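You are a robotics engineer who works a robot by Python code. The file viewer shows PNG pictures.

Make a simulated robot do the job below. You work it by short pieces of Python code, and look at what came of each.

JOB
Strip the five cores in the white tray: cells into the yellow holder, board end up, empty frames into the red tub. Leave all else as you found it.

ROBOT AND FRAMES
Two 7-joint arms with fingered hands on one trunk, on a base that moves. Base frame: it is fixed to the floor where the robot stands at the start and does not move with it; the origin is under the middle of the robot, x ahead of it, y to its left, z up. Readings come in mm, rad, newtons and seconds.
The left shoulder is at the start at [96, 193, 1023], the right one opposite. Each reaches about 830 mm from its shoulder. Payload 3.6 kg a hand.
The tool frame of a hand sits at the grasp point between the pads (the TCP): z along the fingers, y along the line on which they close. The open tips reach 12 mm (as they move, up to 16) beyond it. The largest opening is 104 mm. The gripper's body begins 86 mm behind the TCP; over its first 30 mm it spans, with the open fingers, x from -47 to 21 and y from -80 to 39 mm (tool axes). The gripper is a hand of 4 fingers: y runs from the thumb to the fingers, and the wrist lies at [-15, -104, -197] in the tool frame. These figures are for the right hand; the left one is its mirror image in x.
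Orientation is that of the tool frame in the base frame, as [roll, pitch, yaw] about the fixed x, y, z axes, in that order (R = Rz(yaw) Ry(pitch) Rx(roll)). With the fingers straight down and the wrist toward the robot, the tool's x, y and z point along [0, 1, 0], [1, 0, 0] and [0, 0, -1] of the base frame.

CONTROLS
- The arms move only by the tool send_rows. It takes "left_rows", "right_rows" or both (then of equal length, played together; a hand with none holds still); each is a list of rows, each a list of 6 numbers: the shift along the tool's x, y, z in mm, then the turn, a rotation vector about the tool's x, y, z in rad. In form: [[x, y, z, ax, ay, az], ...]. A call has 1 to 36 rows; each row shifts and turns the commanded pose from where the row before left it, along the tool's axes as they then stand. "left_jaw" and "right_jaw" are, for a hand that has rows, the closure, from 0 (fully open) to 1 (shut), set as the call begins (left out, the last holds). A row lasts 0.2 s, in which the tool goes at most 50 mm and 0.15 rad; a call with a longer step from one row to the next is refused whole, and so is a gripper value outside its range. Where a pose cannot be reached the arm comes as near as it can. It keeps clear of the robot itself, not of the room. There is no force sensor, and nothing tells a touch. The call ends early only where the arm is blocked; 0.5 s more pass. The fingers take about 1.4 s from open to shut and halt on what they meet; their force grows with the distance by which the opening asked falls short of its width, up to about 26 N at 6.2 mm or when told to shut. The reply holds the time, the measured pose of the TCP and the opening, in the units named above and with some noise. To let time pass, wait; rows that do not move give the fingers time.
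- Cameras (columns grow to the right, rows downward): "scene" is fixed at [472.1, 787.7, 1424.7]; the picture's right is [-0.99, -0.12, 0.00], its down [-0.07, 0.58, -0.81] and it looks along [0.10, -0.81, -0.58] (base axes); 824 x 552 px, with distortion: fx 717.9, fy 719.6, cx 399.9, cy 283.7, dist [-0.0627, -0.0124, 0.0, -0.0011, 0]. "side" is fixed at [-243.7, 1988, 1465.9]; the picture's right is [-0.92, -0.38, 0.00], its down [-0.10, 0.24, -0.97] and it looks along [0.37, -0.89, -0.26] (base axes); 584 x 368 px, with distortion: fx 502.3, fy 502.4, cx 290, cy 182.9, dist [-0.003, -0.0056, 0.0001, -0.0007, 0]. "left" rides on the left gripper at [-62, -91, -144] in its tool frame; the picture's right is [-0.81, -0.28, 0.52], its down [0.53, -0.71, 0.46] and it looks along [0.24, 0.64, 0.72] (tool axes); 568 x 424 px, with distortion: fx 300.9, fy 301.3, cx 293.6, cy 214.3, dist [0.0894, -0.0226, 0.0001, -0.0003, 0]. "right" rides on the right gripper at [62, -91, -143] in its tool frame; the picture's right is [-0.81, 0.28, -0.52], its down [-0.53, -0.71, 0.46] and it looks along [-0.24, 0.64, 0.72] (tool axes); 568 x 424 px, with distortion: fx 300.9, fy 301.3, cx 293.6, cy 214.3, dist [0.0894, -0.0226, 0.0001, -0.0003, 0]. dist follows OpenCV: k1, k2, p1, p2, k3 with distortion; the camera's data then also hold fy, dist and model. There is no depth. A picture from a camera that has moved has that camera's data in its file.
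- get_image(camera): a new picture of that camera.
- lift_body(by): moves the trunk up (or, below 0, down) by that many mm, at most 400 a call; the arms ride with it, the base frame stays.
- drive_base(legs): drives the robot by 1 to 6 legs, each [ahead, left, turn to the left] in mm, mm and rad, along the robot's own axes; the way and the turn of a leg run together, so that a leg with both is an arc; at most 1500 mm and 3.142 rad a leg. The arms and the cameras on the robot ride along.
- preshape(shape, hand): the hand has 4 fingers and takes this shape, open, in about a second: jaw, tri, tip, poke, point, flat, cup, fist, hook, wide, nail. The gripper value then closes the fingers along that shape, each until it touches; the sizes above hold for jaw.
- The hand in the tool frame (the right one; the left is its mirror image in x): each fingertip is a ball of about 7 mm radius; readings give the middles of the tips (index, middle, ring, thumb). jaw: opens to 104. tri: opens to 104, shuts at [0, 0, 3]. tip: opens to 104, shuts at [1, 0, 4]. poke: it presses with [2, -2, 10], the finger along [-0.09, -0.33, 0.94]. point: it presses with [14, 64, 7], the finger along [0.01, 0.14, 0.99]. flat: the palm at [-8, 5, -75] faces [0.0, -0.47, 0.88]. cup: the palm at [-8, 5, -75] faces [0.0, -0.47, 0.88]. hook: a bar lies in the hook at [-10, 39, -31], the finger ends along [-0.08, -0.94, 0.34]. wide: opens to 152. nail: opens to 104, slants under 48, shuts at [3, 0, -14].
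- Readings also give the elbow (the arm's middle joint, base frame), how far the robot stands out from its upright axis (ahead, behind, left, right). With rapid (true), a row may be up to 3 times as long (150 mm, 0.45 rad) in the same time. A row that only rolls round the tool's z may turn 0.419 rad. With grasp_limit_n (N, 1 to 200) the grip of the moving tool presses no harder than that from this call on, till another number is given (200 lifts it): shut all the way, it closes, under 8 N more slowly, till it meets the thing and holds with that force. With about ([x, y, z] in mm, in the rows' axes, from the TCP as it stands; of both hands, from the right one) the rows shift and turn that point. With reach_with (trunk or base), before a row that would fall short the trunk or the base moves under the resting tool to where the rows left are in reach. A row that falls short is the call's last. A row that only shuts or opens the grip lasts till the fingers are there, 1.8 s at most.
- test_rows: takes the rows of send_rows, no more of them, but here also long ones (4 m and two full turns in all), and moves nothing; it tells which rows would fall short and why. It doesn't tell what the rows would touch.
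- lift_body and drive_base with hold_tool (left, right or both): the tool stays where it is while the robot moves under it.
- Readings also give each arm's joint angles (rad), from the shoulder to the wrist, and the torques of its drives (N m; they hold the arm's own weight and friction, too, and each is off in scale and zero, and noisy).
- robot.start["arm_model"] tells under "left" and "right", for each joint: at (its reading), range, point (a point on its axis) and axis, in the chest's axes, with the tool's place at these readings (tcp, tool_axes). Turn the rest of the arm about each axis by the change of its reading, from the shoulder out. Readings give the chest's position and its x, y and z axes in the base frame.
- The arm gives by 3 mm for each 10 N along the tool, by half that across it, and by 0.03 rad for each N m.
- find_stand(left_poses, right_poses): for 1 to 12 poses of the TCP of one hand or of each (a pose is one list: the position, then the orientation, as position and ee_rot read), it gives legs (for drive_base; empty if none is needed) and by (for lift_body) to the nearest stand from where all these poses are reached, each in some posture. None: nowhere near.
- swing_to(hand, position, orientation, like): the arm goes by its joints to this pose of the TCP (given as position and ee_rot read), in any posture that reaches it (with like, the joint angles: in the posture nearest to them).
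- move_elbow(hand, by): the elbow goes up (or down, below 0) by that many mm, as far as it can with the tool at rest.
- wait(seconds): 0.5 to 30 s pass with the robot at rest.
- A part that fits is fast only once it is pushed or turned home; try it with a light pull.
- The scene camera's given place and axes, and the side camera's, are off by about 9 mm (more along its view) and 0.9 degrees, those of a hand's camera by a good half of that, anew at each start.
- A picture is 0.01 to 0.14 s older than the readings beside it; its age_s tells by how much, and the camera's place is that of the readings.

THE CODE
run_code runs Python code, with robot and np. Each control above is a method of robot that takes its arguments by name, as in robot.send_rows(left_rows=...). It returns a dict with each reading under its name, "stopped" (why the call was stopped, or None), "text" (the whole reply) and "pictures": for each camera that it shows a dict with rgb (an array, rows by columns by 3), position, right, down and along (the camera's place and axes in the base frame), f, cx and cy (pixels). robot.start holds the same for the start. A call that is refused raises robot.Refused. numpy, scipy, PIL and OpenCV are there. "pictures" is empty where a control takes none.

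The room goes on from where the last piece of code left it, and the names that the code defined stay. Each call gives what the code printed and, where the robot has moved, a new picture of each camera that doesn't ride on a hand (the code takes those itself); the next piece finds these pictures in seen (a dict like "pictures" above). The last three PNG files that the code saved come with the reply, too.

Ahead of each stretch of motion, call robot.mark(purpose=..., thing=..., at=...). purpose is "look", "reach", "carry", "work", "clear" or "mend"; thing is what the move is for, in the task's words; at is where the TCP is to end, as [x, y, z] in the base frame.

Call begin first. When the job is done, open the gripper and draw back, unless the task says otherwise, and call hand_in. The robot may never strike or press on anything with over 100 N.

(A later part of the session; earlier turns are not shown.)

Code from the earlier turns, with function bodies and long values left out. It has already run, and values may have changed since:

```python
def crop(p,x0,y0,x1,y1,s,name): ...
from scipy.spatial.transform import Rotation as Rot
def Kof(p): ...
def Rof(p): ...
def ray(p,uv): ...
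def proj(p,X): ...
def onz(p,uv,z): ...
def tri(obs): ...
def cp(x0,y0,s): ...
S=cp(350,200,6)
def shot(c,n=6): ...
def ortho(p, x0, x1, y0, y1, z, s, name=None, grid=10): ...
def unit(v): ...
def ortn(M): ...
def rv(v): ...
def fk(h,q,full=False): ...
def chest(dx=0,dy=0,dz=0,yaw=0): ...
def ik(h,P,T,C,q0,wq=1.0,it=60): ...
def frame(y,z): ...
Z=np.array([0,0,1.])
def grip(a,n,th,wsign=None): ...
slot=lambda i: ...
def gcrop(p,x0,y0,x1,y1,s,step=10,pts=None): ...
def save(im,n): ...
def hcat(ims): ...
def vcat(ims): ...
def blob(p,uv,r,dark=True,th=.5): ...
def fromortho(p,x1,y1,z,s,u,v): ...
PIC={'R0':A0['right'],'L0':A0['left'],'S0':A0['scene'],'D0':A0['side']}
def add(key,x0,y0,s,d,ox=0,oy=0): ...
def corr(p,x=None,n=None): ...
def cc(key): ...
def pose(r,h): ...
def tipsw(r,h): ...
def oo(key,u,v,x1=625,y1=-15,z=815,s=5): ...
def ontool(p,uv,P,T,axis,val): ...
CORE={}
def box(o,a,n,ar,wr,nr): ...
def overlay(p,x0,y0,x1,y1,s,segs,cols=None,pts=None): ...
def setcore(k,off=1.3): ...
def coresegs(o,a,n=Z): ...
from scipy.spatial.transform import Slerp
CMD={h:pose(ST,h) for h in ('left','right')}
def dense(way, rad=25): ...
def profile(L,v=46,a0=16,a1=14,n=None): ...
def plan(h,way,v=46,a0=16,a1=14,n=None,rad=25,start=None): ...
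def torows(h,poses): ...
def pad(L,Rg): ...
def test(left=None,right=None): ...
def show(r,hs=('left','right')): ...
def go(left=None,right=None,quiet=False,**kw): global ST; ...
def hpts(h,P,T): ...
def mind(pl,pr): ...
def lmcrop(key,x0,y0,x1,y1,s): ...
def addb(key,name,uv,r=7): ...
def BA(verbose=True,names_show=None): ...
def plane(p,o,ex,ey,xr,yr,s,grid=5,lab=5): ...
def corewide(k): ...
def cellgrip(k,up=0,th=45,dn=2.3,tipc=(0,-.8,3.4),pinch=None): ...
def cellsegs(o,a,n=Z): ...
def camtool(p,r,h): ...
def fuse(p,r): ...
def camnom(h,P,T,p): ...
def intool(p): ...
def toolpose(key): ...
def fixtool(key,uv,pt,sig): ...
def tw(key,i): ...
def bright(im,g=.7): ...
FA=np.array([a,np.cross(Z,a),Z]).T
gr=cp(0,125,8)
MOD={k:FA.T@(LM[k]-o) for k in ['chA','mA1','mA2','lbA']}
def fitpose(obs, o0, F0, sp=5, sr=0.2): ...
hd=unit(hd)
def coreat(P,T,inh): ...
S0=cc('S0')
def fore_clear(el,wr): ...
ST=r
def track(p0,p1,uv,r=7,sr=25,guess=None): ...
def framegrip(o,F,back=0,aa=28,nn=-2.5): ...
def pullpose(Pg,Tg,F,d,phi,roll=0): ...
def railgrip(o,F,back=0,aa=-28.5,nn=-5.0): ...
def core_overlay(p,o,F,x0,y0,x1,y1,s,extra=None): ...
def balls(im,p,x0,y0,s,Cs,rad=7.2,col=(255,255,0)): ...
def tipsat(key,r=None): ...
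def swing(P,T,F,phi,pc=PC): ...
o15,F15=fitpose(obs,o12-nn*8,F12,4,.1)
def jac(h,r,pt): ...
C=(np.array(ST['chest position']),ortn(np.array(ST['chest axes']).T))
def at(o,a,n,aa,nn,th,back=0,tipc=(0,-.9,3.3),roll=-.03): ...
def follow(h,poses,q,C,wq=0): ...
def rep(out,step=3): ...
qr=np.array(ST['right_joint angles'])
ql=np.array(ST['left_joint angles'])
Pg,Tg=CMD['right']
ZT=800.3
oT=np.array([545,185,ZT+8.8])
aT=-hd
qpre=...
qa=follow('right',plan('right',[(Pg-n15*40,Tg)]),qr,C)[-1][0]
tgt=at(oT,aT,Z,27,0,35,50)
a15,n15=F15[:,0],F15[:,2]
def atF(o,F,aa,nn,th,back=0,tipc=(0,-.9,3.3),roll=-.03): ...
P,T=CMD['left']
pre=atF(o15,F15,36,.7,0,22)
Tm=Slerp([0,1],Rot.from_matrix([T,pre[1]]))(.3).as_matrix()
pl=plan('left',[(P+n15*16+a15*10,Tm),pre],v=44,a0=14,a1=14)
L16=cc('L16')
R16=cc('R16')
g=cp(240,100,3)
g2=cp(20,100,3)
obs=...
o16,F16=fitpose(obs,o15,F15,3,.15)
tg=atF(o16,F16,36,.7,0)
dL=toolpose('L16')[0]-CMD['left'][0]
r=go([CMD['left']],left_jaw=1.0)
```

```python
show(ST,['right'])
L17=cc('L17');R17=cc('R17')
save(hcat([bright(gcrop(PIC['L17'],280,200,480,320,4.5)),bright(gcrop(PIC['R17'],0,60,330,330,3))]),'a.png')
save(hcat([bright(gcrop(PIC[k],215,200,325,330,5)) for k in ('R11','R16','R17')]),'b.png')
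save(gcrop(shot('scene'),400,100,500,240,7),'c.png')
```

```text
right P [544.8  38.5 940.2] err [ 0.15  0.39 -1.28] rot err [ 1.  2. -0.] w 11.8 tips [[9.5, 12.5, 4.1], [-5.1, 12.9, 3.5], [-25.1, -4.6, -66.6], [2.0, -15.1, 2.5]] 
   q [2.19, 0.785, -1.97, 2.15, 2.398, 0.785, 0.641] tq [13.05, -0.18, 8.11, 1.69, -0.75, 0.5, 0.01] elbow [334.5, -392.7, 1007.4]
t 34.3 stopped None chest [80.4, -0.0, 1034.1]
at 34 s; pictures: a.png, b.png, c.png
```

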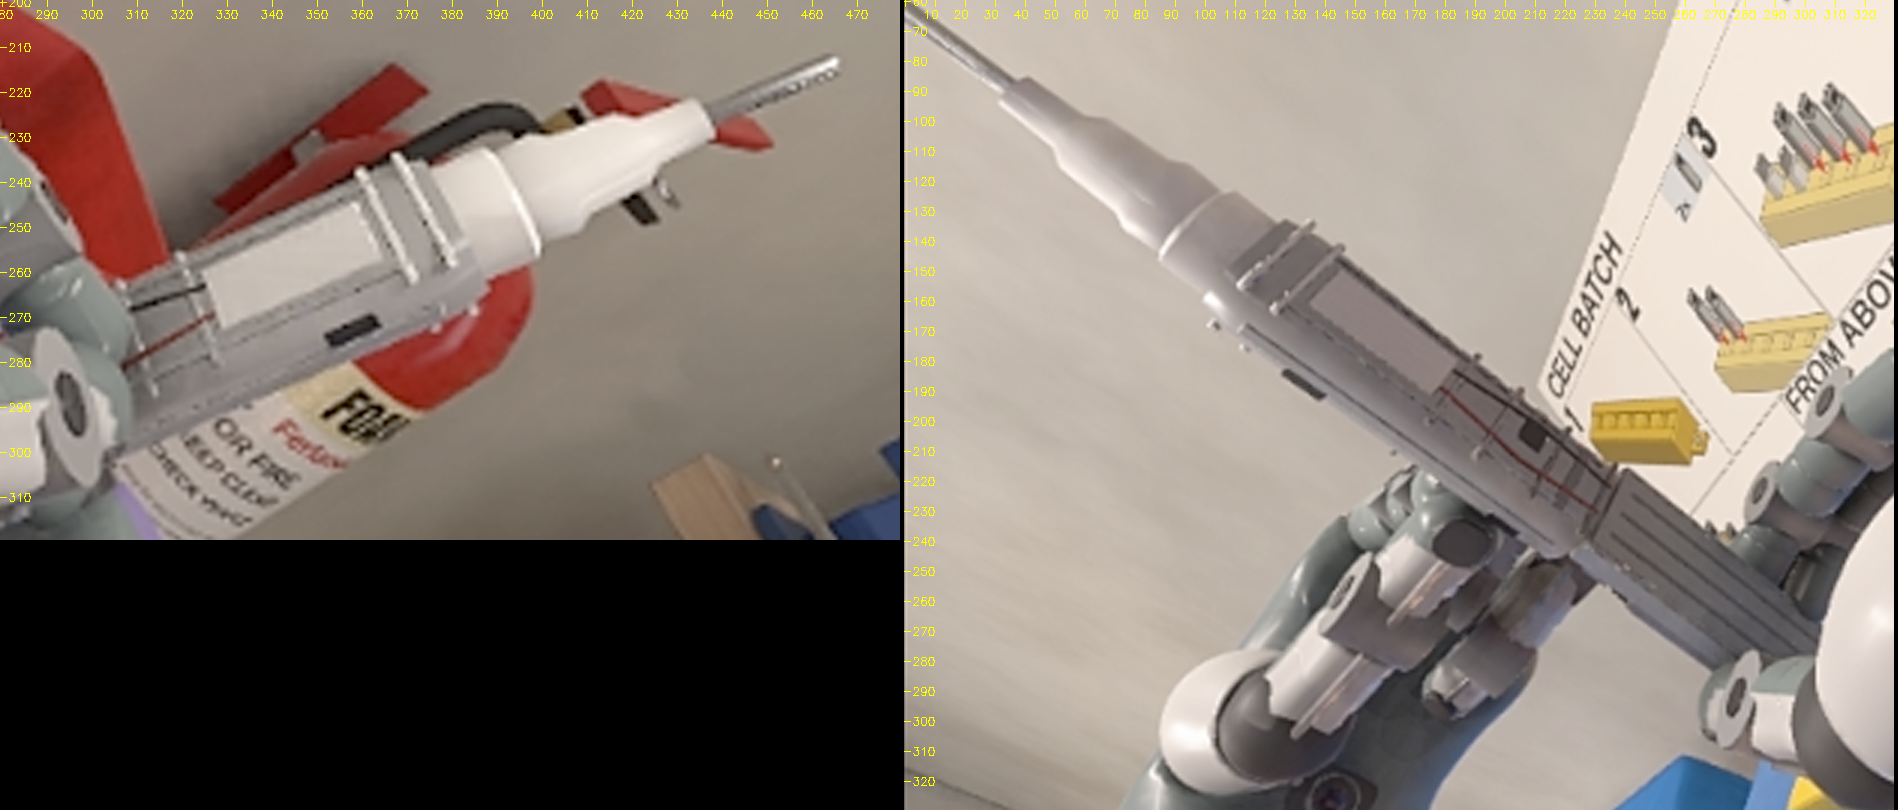

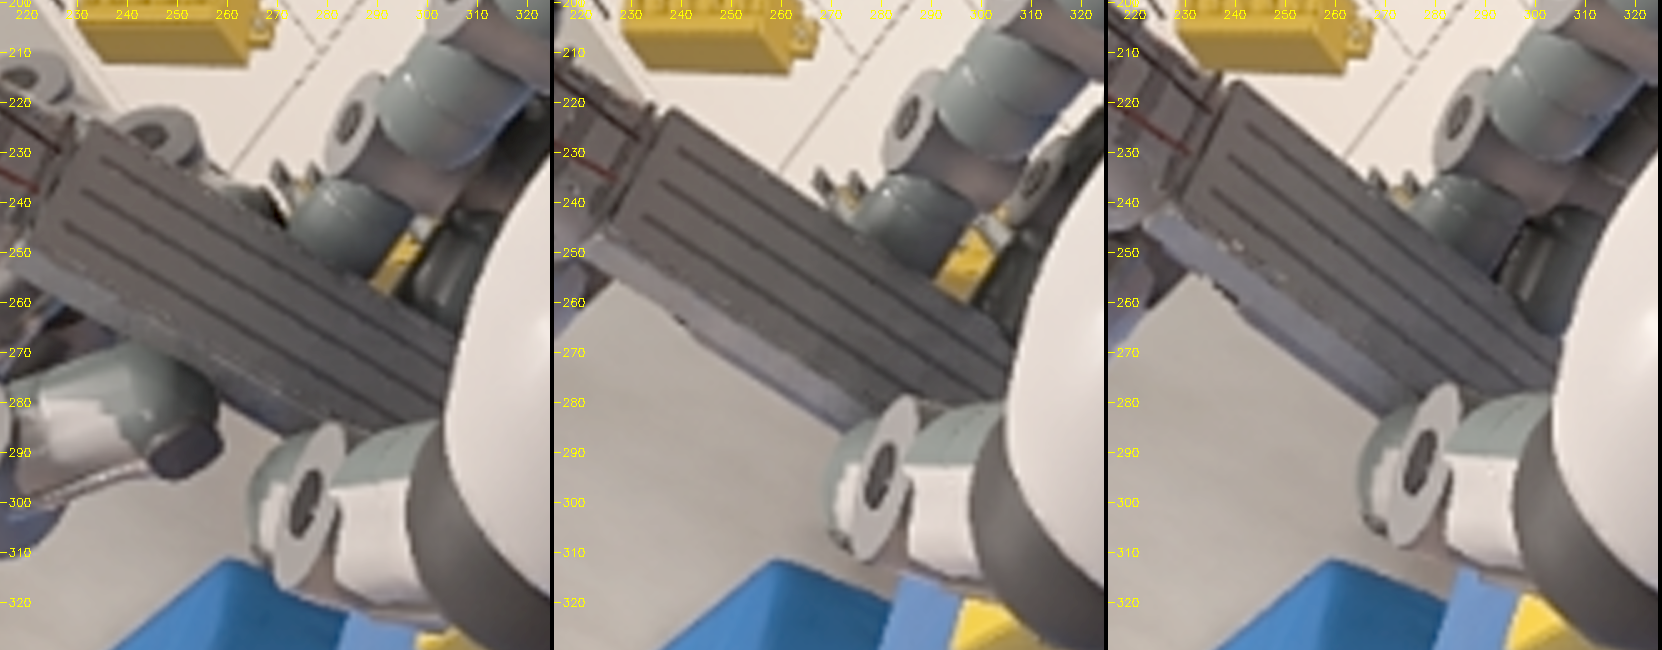

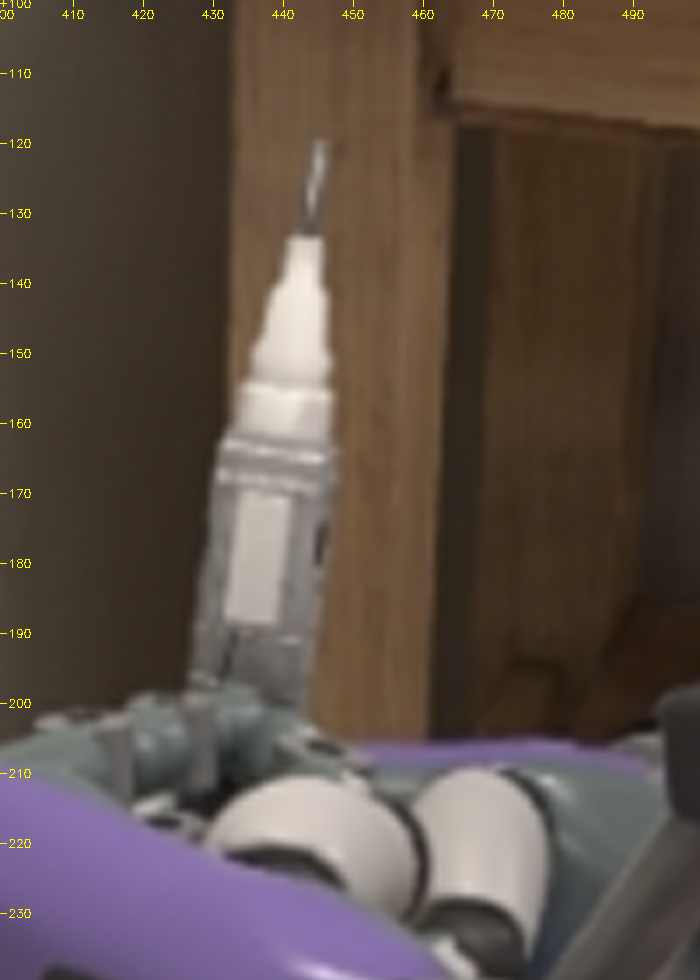

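```python
g=cp(280,200,4.5);g2=cp(0,60,3);gs=cp(400,100,7);S0=cc('S0')
MOD['tip']=FA.T@(tri([(cc('R0'),gr(1256,1252)),(S0,S(1045,268))])[0]-CORE['A']['o']);print(MOD['tip'])
MOD['tip']=np.array([130.6,-.6,-1.2])
obs=[(L17,MOD['mA2'],g(354,330)),(L17,MOD['lbA'],g(291,266)),(L17,MOD['nose'],g(707,112)),(R17,MOD['nose'],g2(1016-904,90)),(R17,MOD['mA2'],g2(1304-904,385)),(R17,MOD['railend'],g2(1588-904,546)),(S0,MOD['nose'],gs(307,235)),(S0,MOD['lbA'],gs(259,557)),(S0,MOD['mA2'],gs(322,545))]
o17,F17=fitpose(obs,o16,F16,5,.2);print(o17,F17,np.degrees(Rot.from_matrix(F16.T@F17).as_rotvec()))
print('right tips in core frame',(tipsat('R17')-o17)@F17);print('left',(tipsat('L17')-o17)@F17)
al=np.vstack([tipsat('L17')[[0,3]],tipsat('R17')[[0,1,3]]])
save(hcat([balls(bright(core_overlay(L17,o17,F17,250,200,470,330,4)),L17,250,200,4,al),balls(bright(core_overlay(R17,o17,F17,130,150,330,330,5)),R17,130,150,5,al)]),'a.png')
al=np.vstack([tipsat('L16')[[0,3]]])
save(hcat([balls(bright(core_overlay(L16,o16,F16,250,200,470,330,4)),L16,250,200,4,al),balls(bright(core_overlay(R16,o16,F16,130,150,330,330,5)),R16,130,150,5,al)]),'b.png')
```

```text
[131.16  -1.09  -1.42]
res px [ 1.5 -1.1  1.5 -1.5  0.4  0.4  0.9  0.5 -0.1  0.9  1.4  0.5  0.2  0.6  0.7  0.1  0.3 -0.5] sd [0.35 1.08 0.41] [0.46 0.85 2.45]
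[543.56  40.6  971.68] [[-0.08  1.    0.01]
 [-0.35 -0.04  0.94]
 [ 0.93  0.07  0.35]] [ 5.62 10.38 -2.47]
right tips in core frame [[-20.48  12.59  -8.58]
 [-34.42  12.18 -12.95]
 [-35.36 -16.9  -82.05]
 [-27.1  -15.26  -7.56]]
left [[34.08  0.28 13.13]
 [12.89  2.8  63.97]
 [-5.18 -1.91 69.01]
 [30.09 -8.27 13.51]]
at 34 s; pictures: a.png, b.png
```

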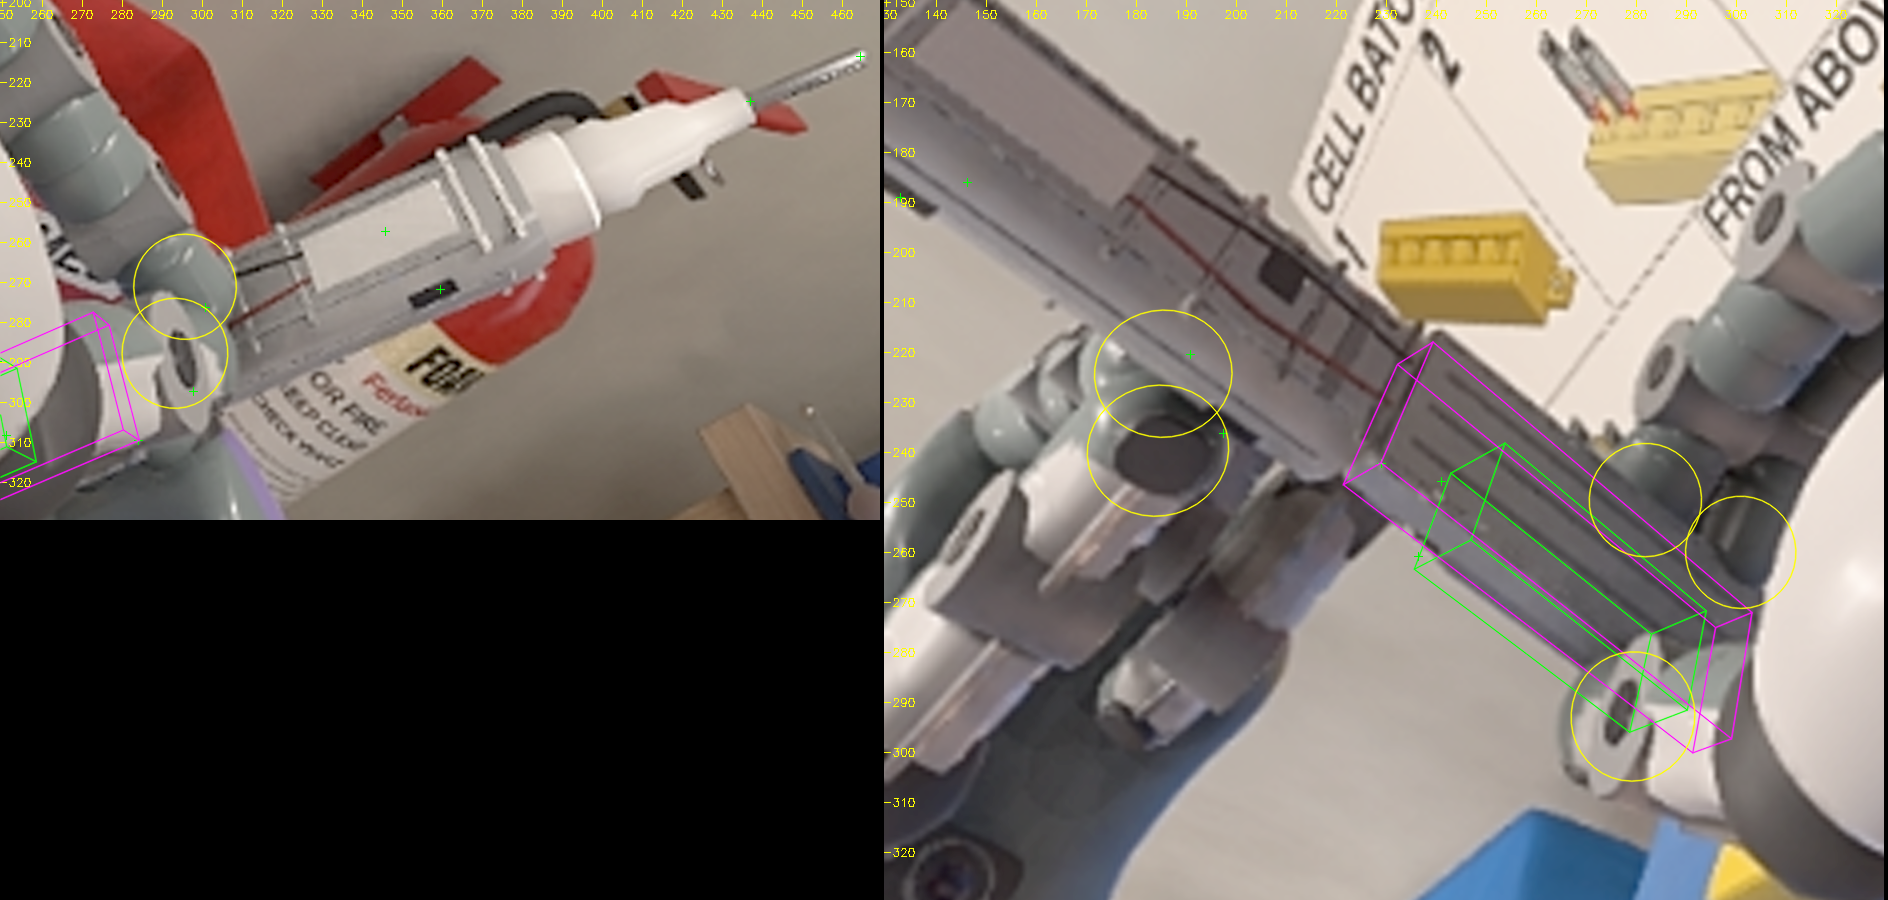

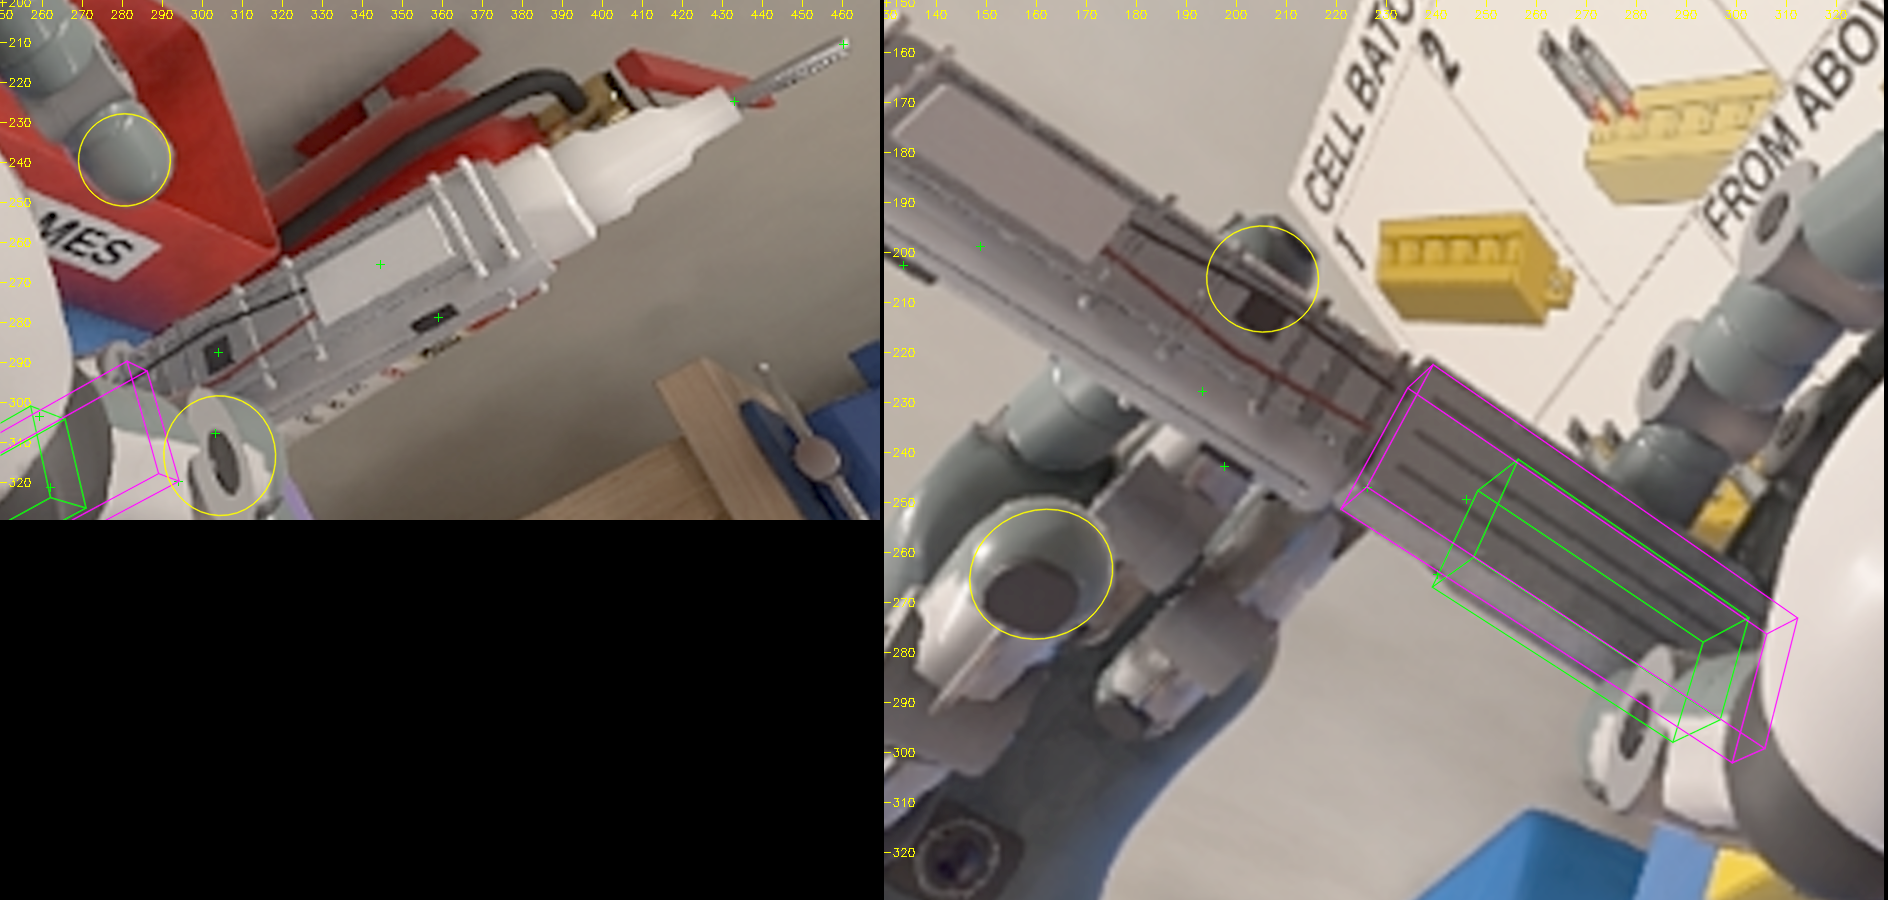

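```python
MB={'rf':np.array([16.2,9.2,-8.5]),'rn':np.array([16.2,-9.8,-8.5]),'chip':np.array([34.8,1.3,-8.8]),'lb':np.array([62.5,-.6,-8.5]),'lrf':np.array([51.9,4.1,-8.5]),'lrn':np.array([51.9,-5.3,-8.5]),'lff':np.array([73.2,4.1,-8.5]),'lfn':np.array([73.2,-5.3,-8.5])}
ims=[]
for key,(o_,F_) in [('R17',(o17,F17))]:
    p=cc(key);ims.append(bright(overlay(p,20,70,250,260,6,[],pts=np.array([o_+F_@m for m in list(MB.values())+[MOD['nose'],MOD['mA2'],MOD['mA1']]]))))
save(ims[0],'a.png')
save(bright(gcrop(PIC['R17'],215,200,325,330,9)),'b.png')
```

```text
at 34 s; pictures: a.png, b.png
```

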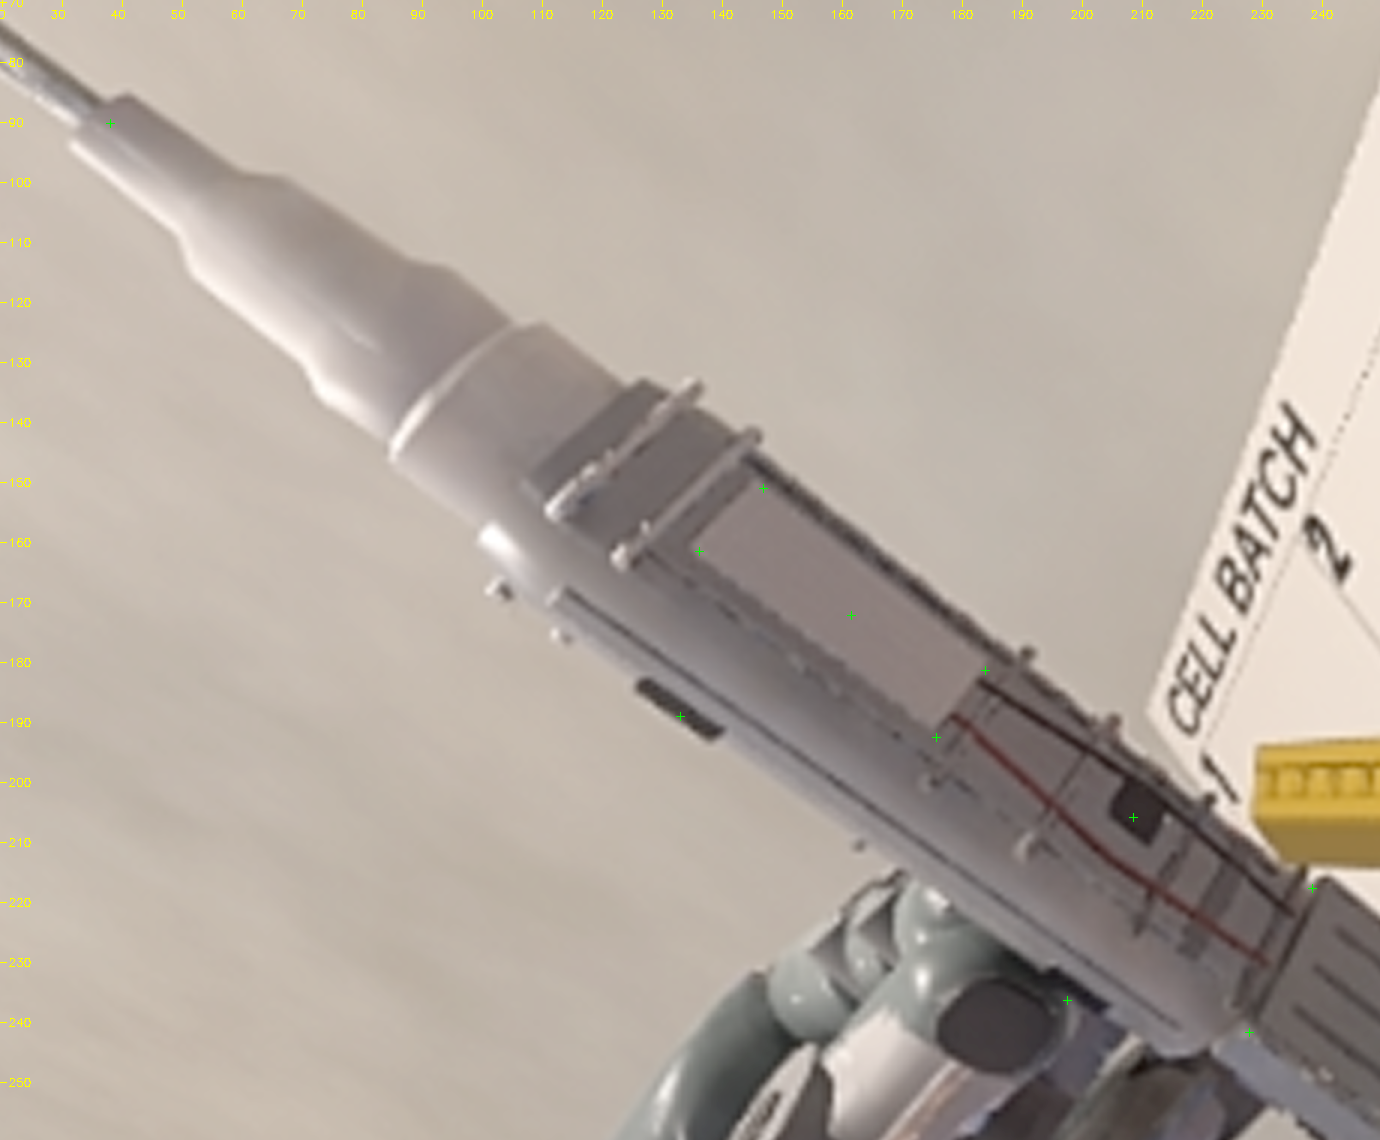

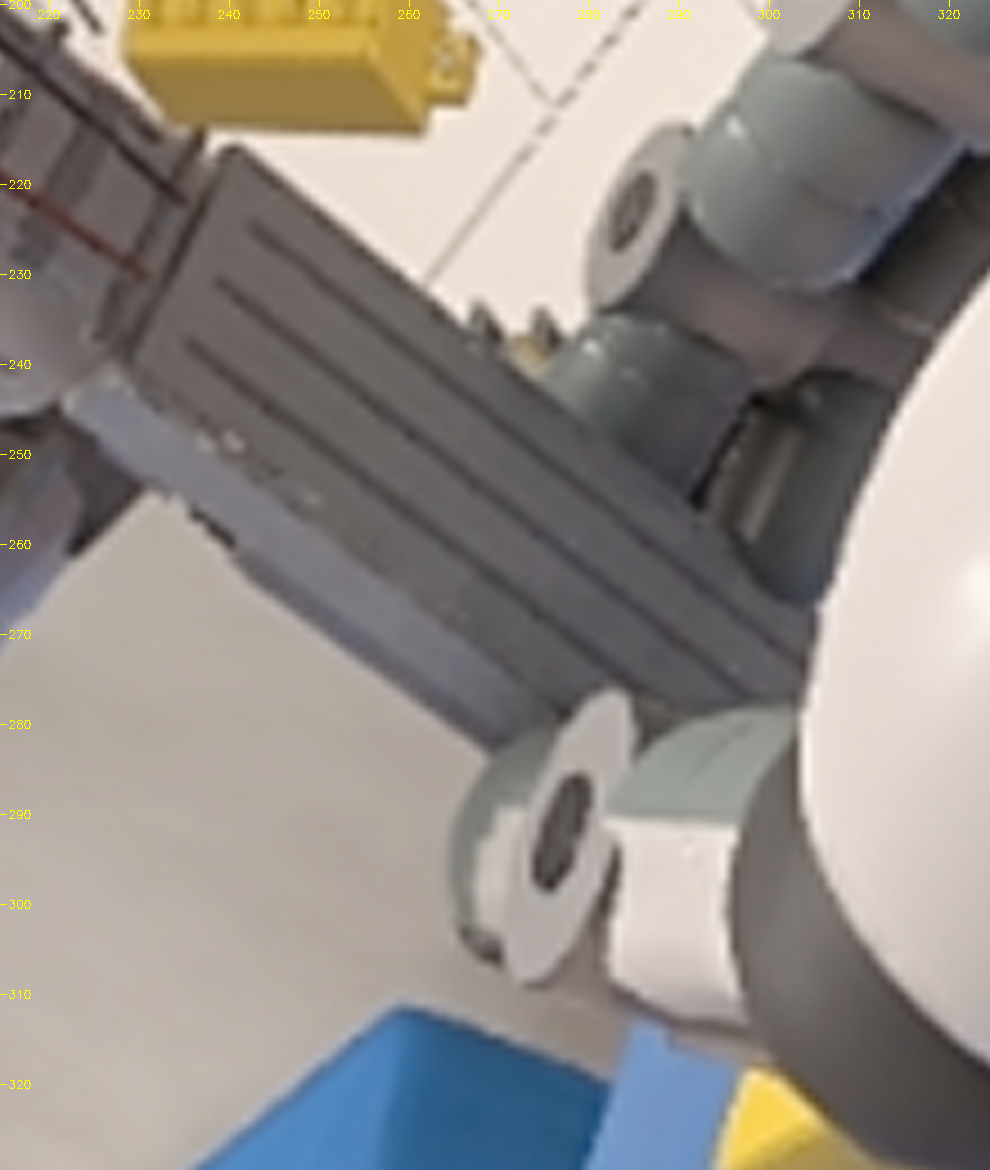

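```python
P,T=CMD['left'];dL=toolpose('L17')[0]-P
tg=atF(o17+F17@[0,-.7,0],F17,35,-3.2,0);tg=(tg[0]-dL*.7,tg[1]);print(dL,tg[0]-P)
sl=Slerp([0,1],Rot.from_matrix([T,tg[1]]));n17=F17[:,2]
pl=[(P+n17*3,sl(.2).as_matrix()),(tg[0]+n17*18,sl(.55).as_matrix()),(tg[0]+n17*11,sl(.85).as_matrix()),(tg[0]+n17*4,tg[1]),tg]
r=go(pl,left_jaw=.68)
PIC['R18']=fuse(shot('right',2),r)
sh=[]
for m in (MOD['mA2'],MB['chip'],MOD['nose']):
    uv=proj(cc('R17'),o17+F17@m)[0];u2,mx=track(PIC['R17'],PIC['R18'],uv,6,15);print(u2-uv,mx);sh.append(np.abs(u2-uv).max())
if max(sh)<7:
    r=go([CMD['left']],left_jaw=1.0,grasp_limit_n=14);show(r,['right'])
PIC['L19']=fuse(shot('left',3),r);PIC['R19']=fuse(shot('right',3),r)
save(hcat([bright(gcrop(PIC['L19'],240,150,500,350,3.5)),bright(gcrop(PIC['R19'],20,70,330,330,3))]),'a.png');save(bright(gcrop(PIC['R18'],20,70,330,330,3)),'b.png')
```

```text
[-1.17  1.72  0.47] [ -3.58 -13.97  -0.65]
left P [ 541.8   26.3 1004.2] err [ 0.09 -1.01  0.11] rot err [ 2.  1. -4.] w 36.7 tips [[0.0, 26.8, 3.4], [7.7, -2.3, -46.9], [25.2, -7.2, -54.7], [-0.2, -24.9, 3.0]] 
   q [1.991, 1.051, -1.199, 2.135, 1.194, -0.473, 1.665] tq [11.17, 1.15, 6.89, 0.86, 0.02, 1.17, 0.05] elbow [273.5, 446.1, 991.9]
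t 35.8 stopped None chest [80.3, -0.2, 1031.9]
[3.75 8.5 ] 0.7162733674049377
[  8.5 -12.5] 0.8923303484916687
[-2.25  1.25] 0.6711191534996033
at 36 s; pictures: scene, side, a.png, b.png
```

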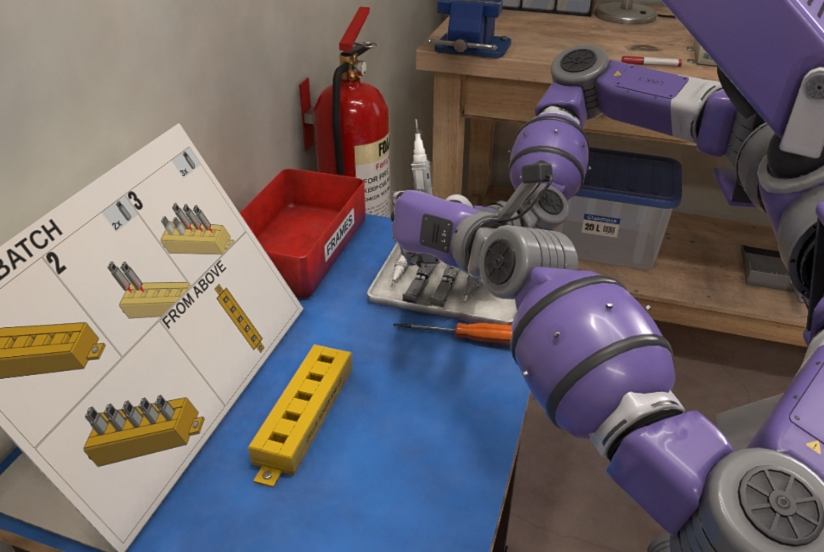

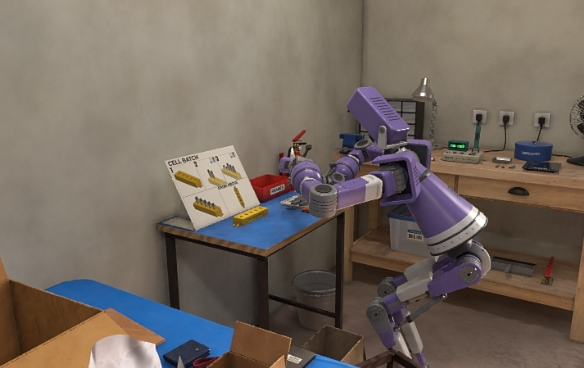

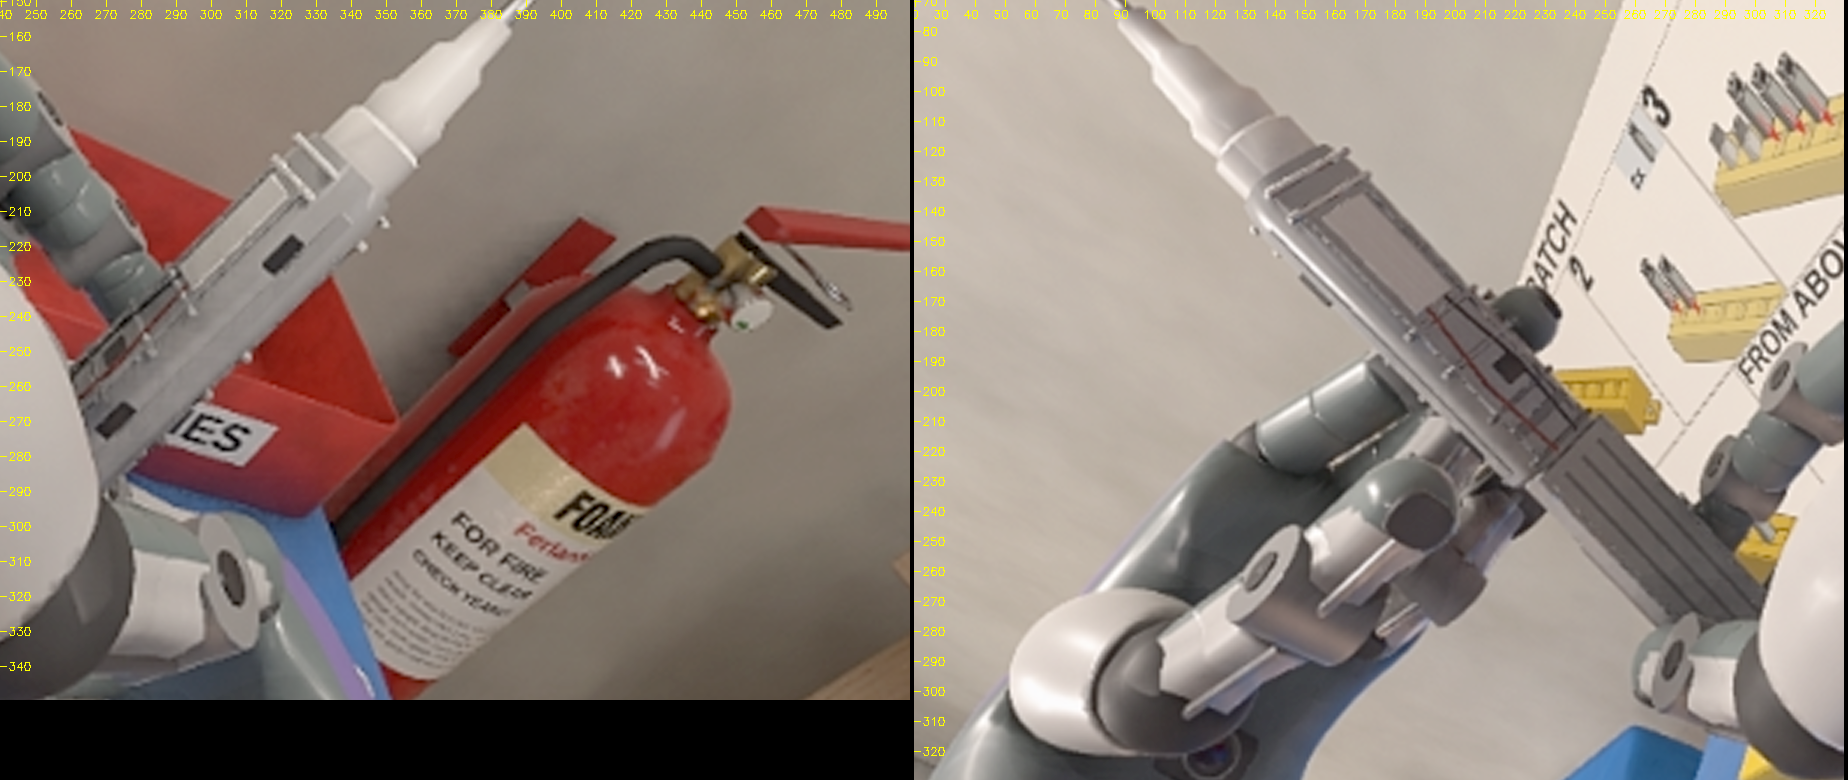

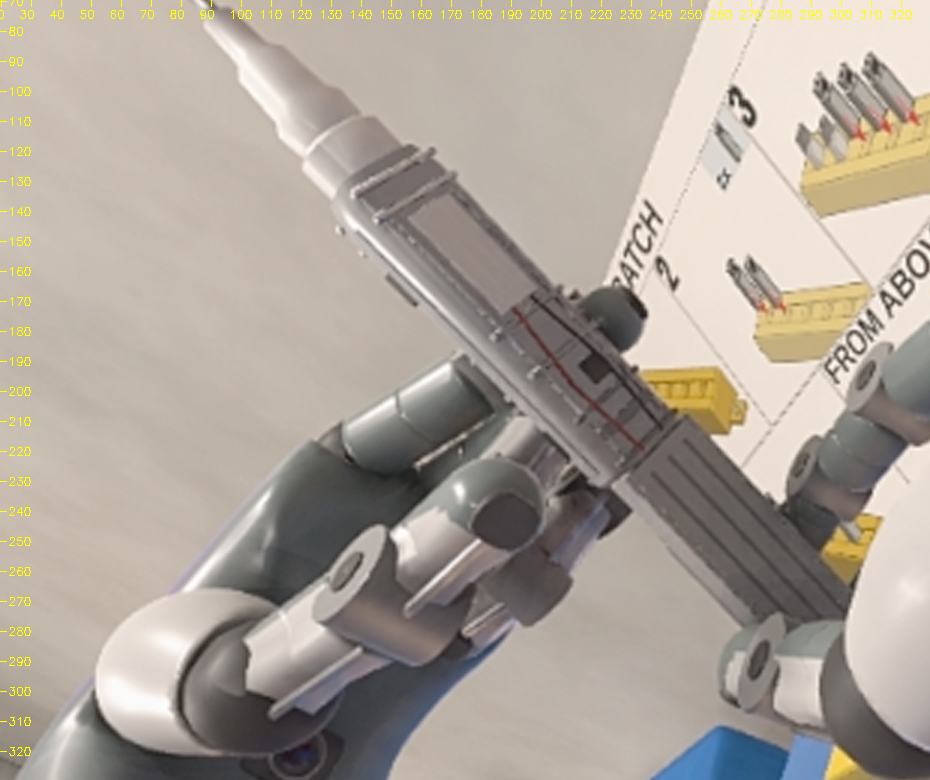

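```python
show(ST,['right'])
L19=cc('L19');R19=cc('R19');g=cp(240,150,3.5);g2=cp(20,70,3)
obs=[(L19,MOD['mA2'],g(283,255)),(L19,MOD['mA1'],g(116,421)),(L19,MOD['chA'],g(115,351)),(L19,MOD['nose'],g(503,24)),(R19,MOD['nose'],g2(1127-914,14)),(R19,MOD['mA2'],g2(1317-914,289)),(R19,MB['chip'],g2(1508-914,368)),(R19,MB['rf'],g2(1595-914,416)),(R19,MB['lb'],g2(1381-914,252))]
o19,F19=fitpose(obs,o17,F17,8,.4);print(o19,F19,np.degrees(Rot.from_matrix(F17.T@F19).as_rotvec()))
print('right tips in core frame',(tipsat('R19')-o19)@F19);print('left',(tipsat('L19')-o19)@F19)
al=np.vstack([tipsat('L19')[[0,3]],tipsat('R19')[[0,1,3]]])
save(hcat([balls(bright(core_overlay(L19,o19,F19,230,140,420,340,4)),L19,230,140,4,al),balls(bright(core_overlay(R19,o19,F19,130,130,330,330,5)),R19,130,130,5,al)]),'a.png')
```

```text
right P [544.4  39.6 939.9] err [-0.25  1.49 -1.58] rot err [-2. -1.  4.] w 13.1 tips [[7.0, 13.1, 4.8], [-14.7, 9.4, 1.4], [-25.1, -4.6, -66.6], [5.1, -15.5, 3.0]] 
   q [2.222, 0.78, -1.993, 2.159, 2.405, 0.799, 0.646] tq [13.41, -0.06, 7.21, 0.08, -0.05, 0.76, 0.13] elbow [338.1, -394.2, 1009.9]
t 35.8 stopped None chest [80.3, -0.2, 1031.9]
res px [ 0.8 -0.5  0.2 -0.6  0.5 -0.2  0.6 -0.3  0.6  0.4 -1.4  0.5 -0.8 -0.   1.7  0.2  1.4  1. ] sd [0.22 0.32 0.12] [0.22 0.45 1.21]
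[547.62  37.24 970.7 ] [[ 0.15  0.92  0.36]
 [-0.29 -0.3   0.91]
 [ 0.94 -0.24  0.22]] [-20.45  -5.7   12.35]
right tips in core frame [[-21.09  13.85   2.01]
 [-42.23  15.92  -4.72]
 [-44.05  15.04 -74.89]
 [-28.67 -12.9   -5.19]]
left [[ 39.76  15.37   2.19]
 [ 28.37 -28.65  39.19]
 [ 10.67 -32.72  47.  ]
 [ 28.21 -31.6  -16.08]]
at 36 s; pictures: a.png
```

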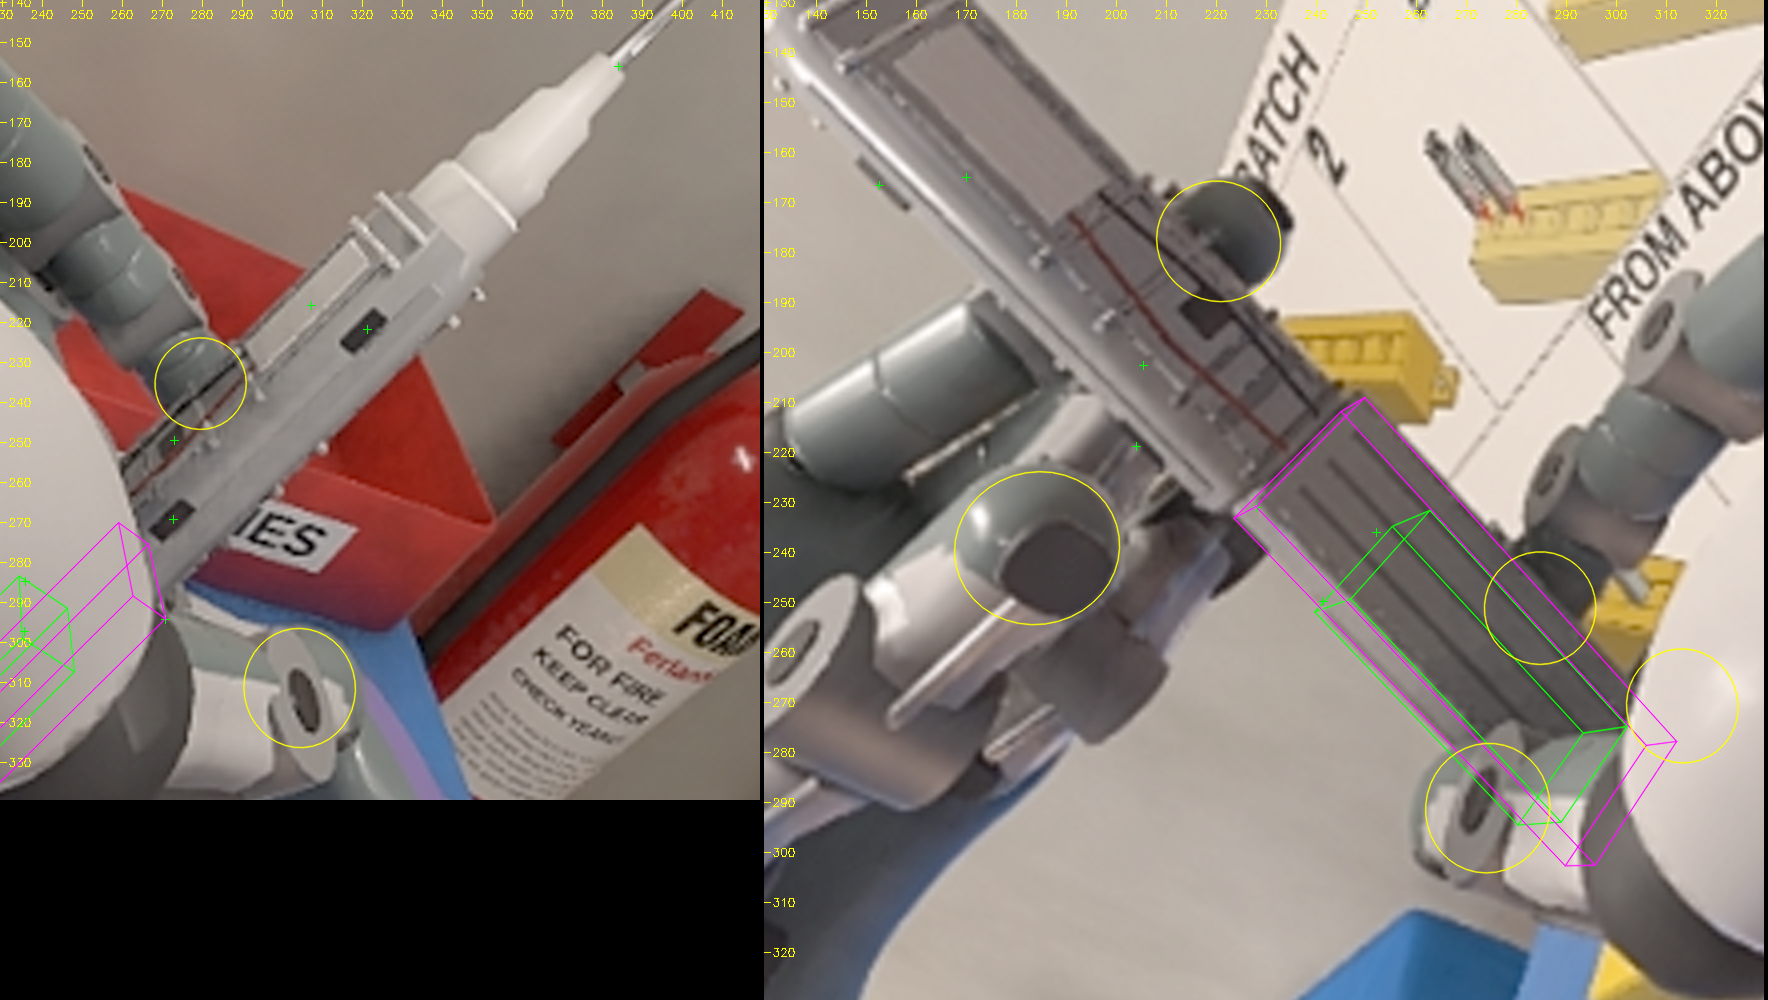

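```python
P,T=CMD['left'];dL=toolpose('L19')[0]-P;print(dL)
Fm=Slerp([0,1],Rot.from_matrix([F17,F19]))(.85).as_matrix()
c=o19+F19@[38,-1.2,-2.8];Tt=grip(Fm[:,0],Fm[:,2],0)@rv([-.02,0,0]);tg=(c-Tt@np.array([0,0,3.3])-dL*.5,Tt)
sl=Slerp([0,1],Rot.from_matrix([T,Tt]))
pl=[(P+(tg[0]-P)*u,sl(s).as_matrix()) for s,u in ((.22,.5),(.5,.85),(.78,1),(1,1))];print(tg[0]-P,mind(pl,None));test(pl)
r=go(pl,left_jaw=.785)
PIC['L20']=fuse(shot('left',3),r);PIC['R20']=fuse(shot('right',3),r);show(r,['right'])
al=np.vstack([tipsat('L20')[[0,3]],tipsat('R20')[[0,1,3]]]);L20=cc('L20');R20=cc('R20')
save(hcat([balls(bright(core_overlay(L20,o19,F19,240,150,490,350,3.5)),L20,240,150,3.5,al),balls(bright(core_overlay(R20,o19,F19,60,50,330,330,3.5)),R20,60,50,3.5,al)]),'a.png')
```

```text
[ 0.05 -0.81  0.04]
[10.42  0.09  2.97] [33. 34. 33. 31.]
4 rows: every row is in reach
left fingertips at the last pose, as now bent (base frame): [[576.0, 17.0, 1001.0], [562.0, 74.0, 1013.0], [558.0, 87.0, 999.0], [527.0, 31.0, 1012.0]]
left P [ 551.6   27.2 1008.4] err [-0.53 -0.2   1.33] rot err [ 3.  2. -0.] w 23.1 tips [[-0.8, 16.6, 2.9], [7.4, -4.2, -47.9], [25.2, -6.7, -56.0], [-0.4, -15.4, 2.2]] 
   q [2.004, 0.934, -1.15, 1.813, 2.051, -0.696, 1.018] tq [13.41, 1.36, 6.26, 0.89, 0.32, 0.91, 0.13] elbow [300.3, 428.7, 991.1]
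t 37.1 stopped None chest [79.6, 0.6, 1032.8]
right P [545.6  39.4 940.6] err [ 0.95  1.29 -0.88] rot err [-2.  5.  0.] w 12.4 tips [[8.6, 11.2, 4.9], [-13.2, 12.8, 2.8], [-25.1, -4.6, -66.6], [-0.1, -14.7, 1.8]] 
   q [2.22, 0.782, -1.993, 2.157, 2.405, 0.796, 0.651] tq [13.45, -0.89, 7.8, 1.34, -0.62, 0.48, 0.01] elbow [337.0, -392.9, 1011.9]
t 37.1 stopped None chest [79.6, 0.6, 1032.8]
at 37 s; pictures: scene, side, a.png
```

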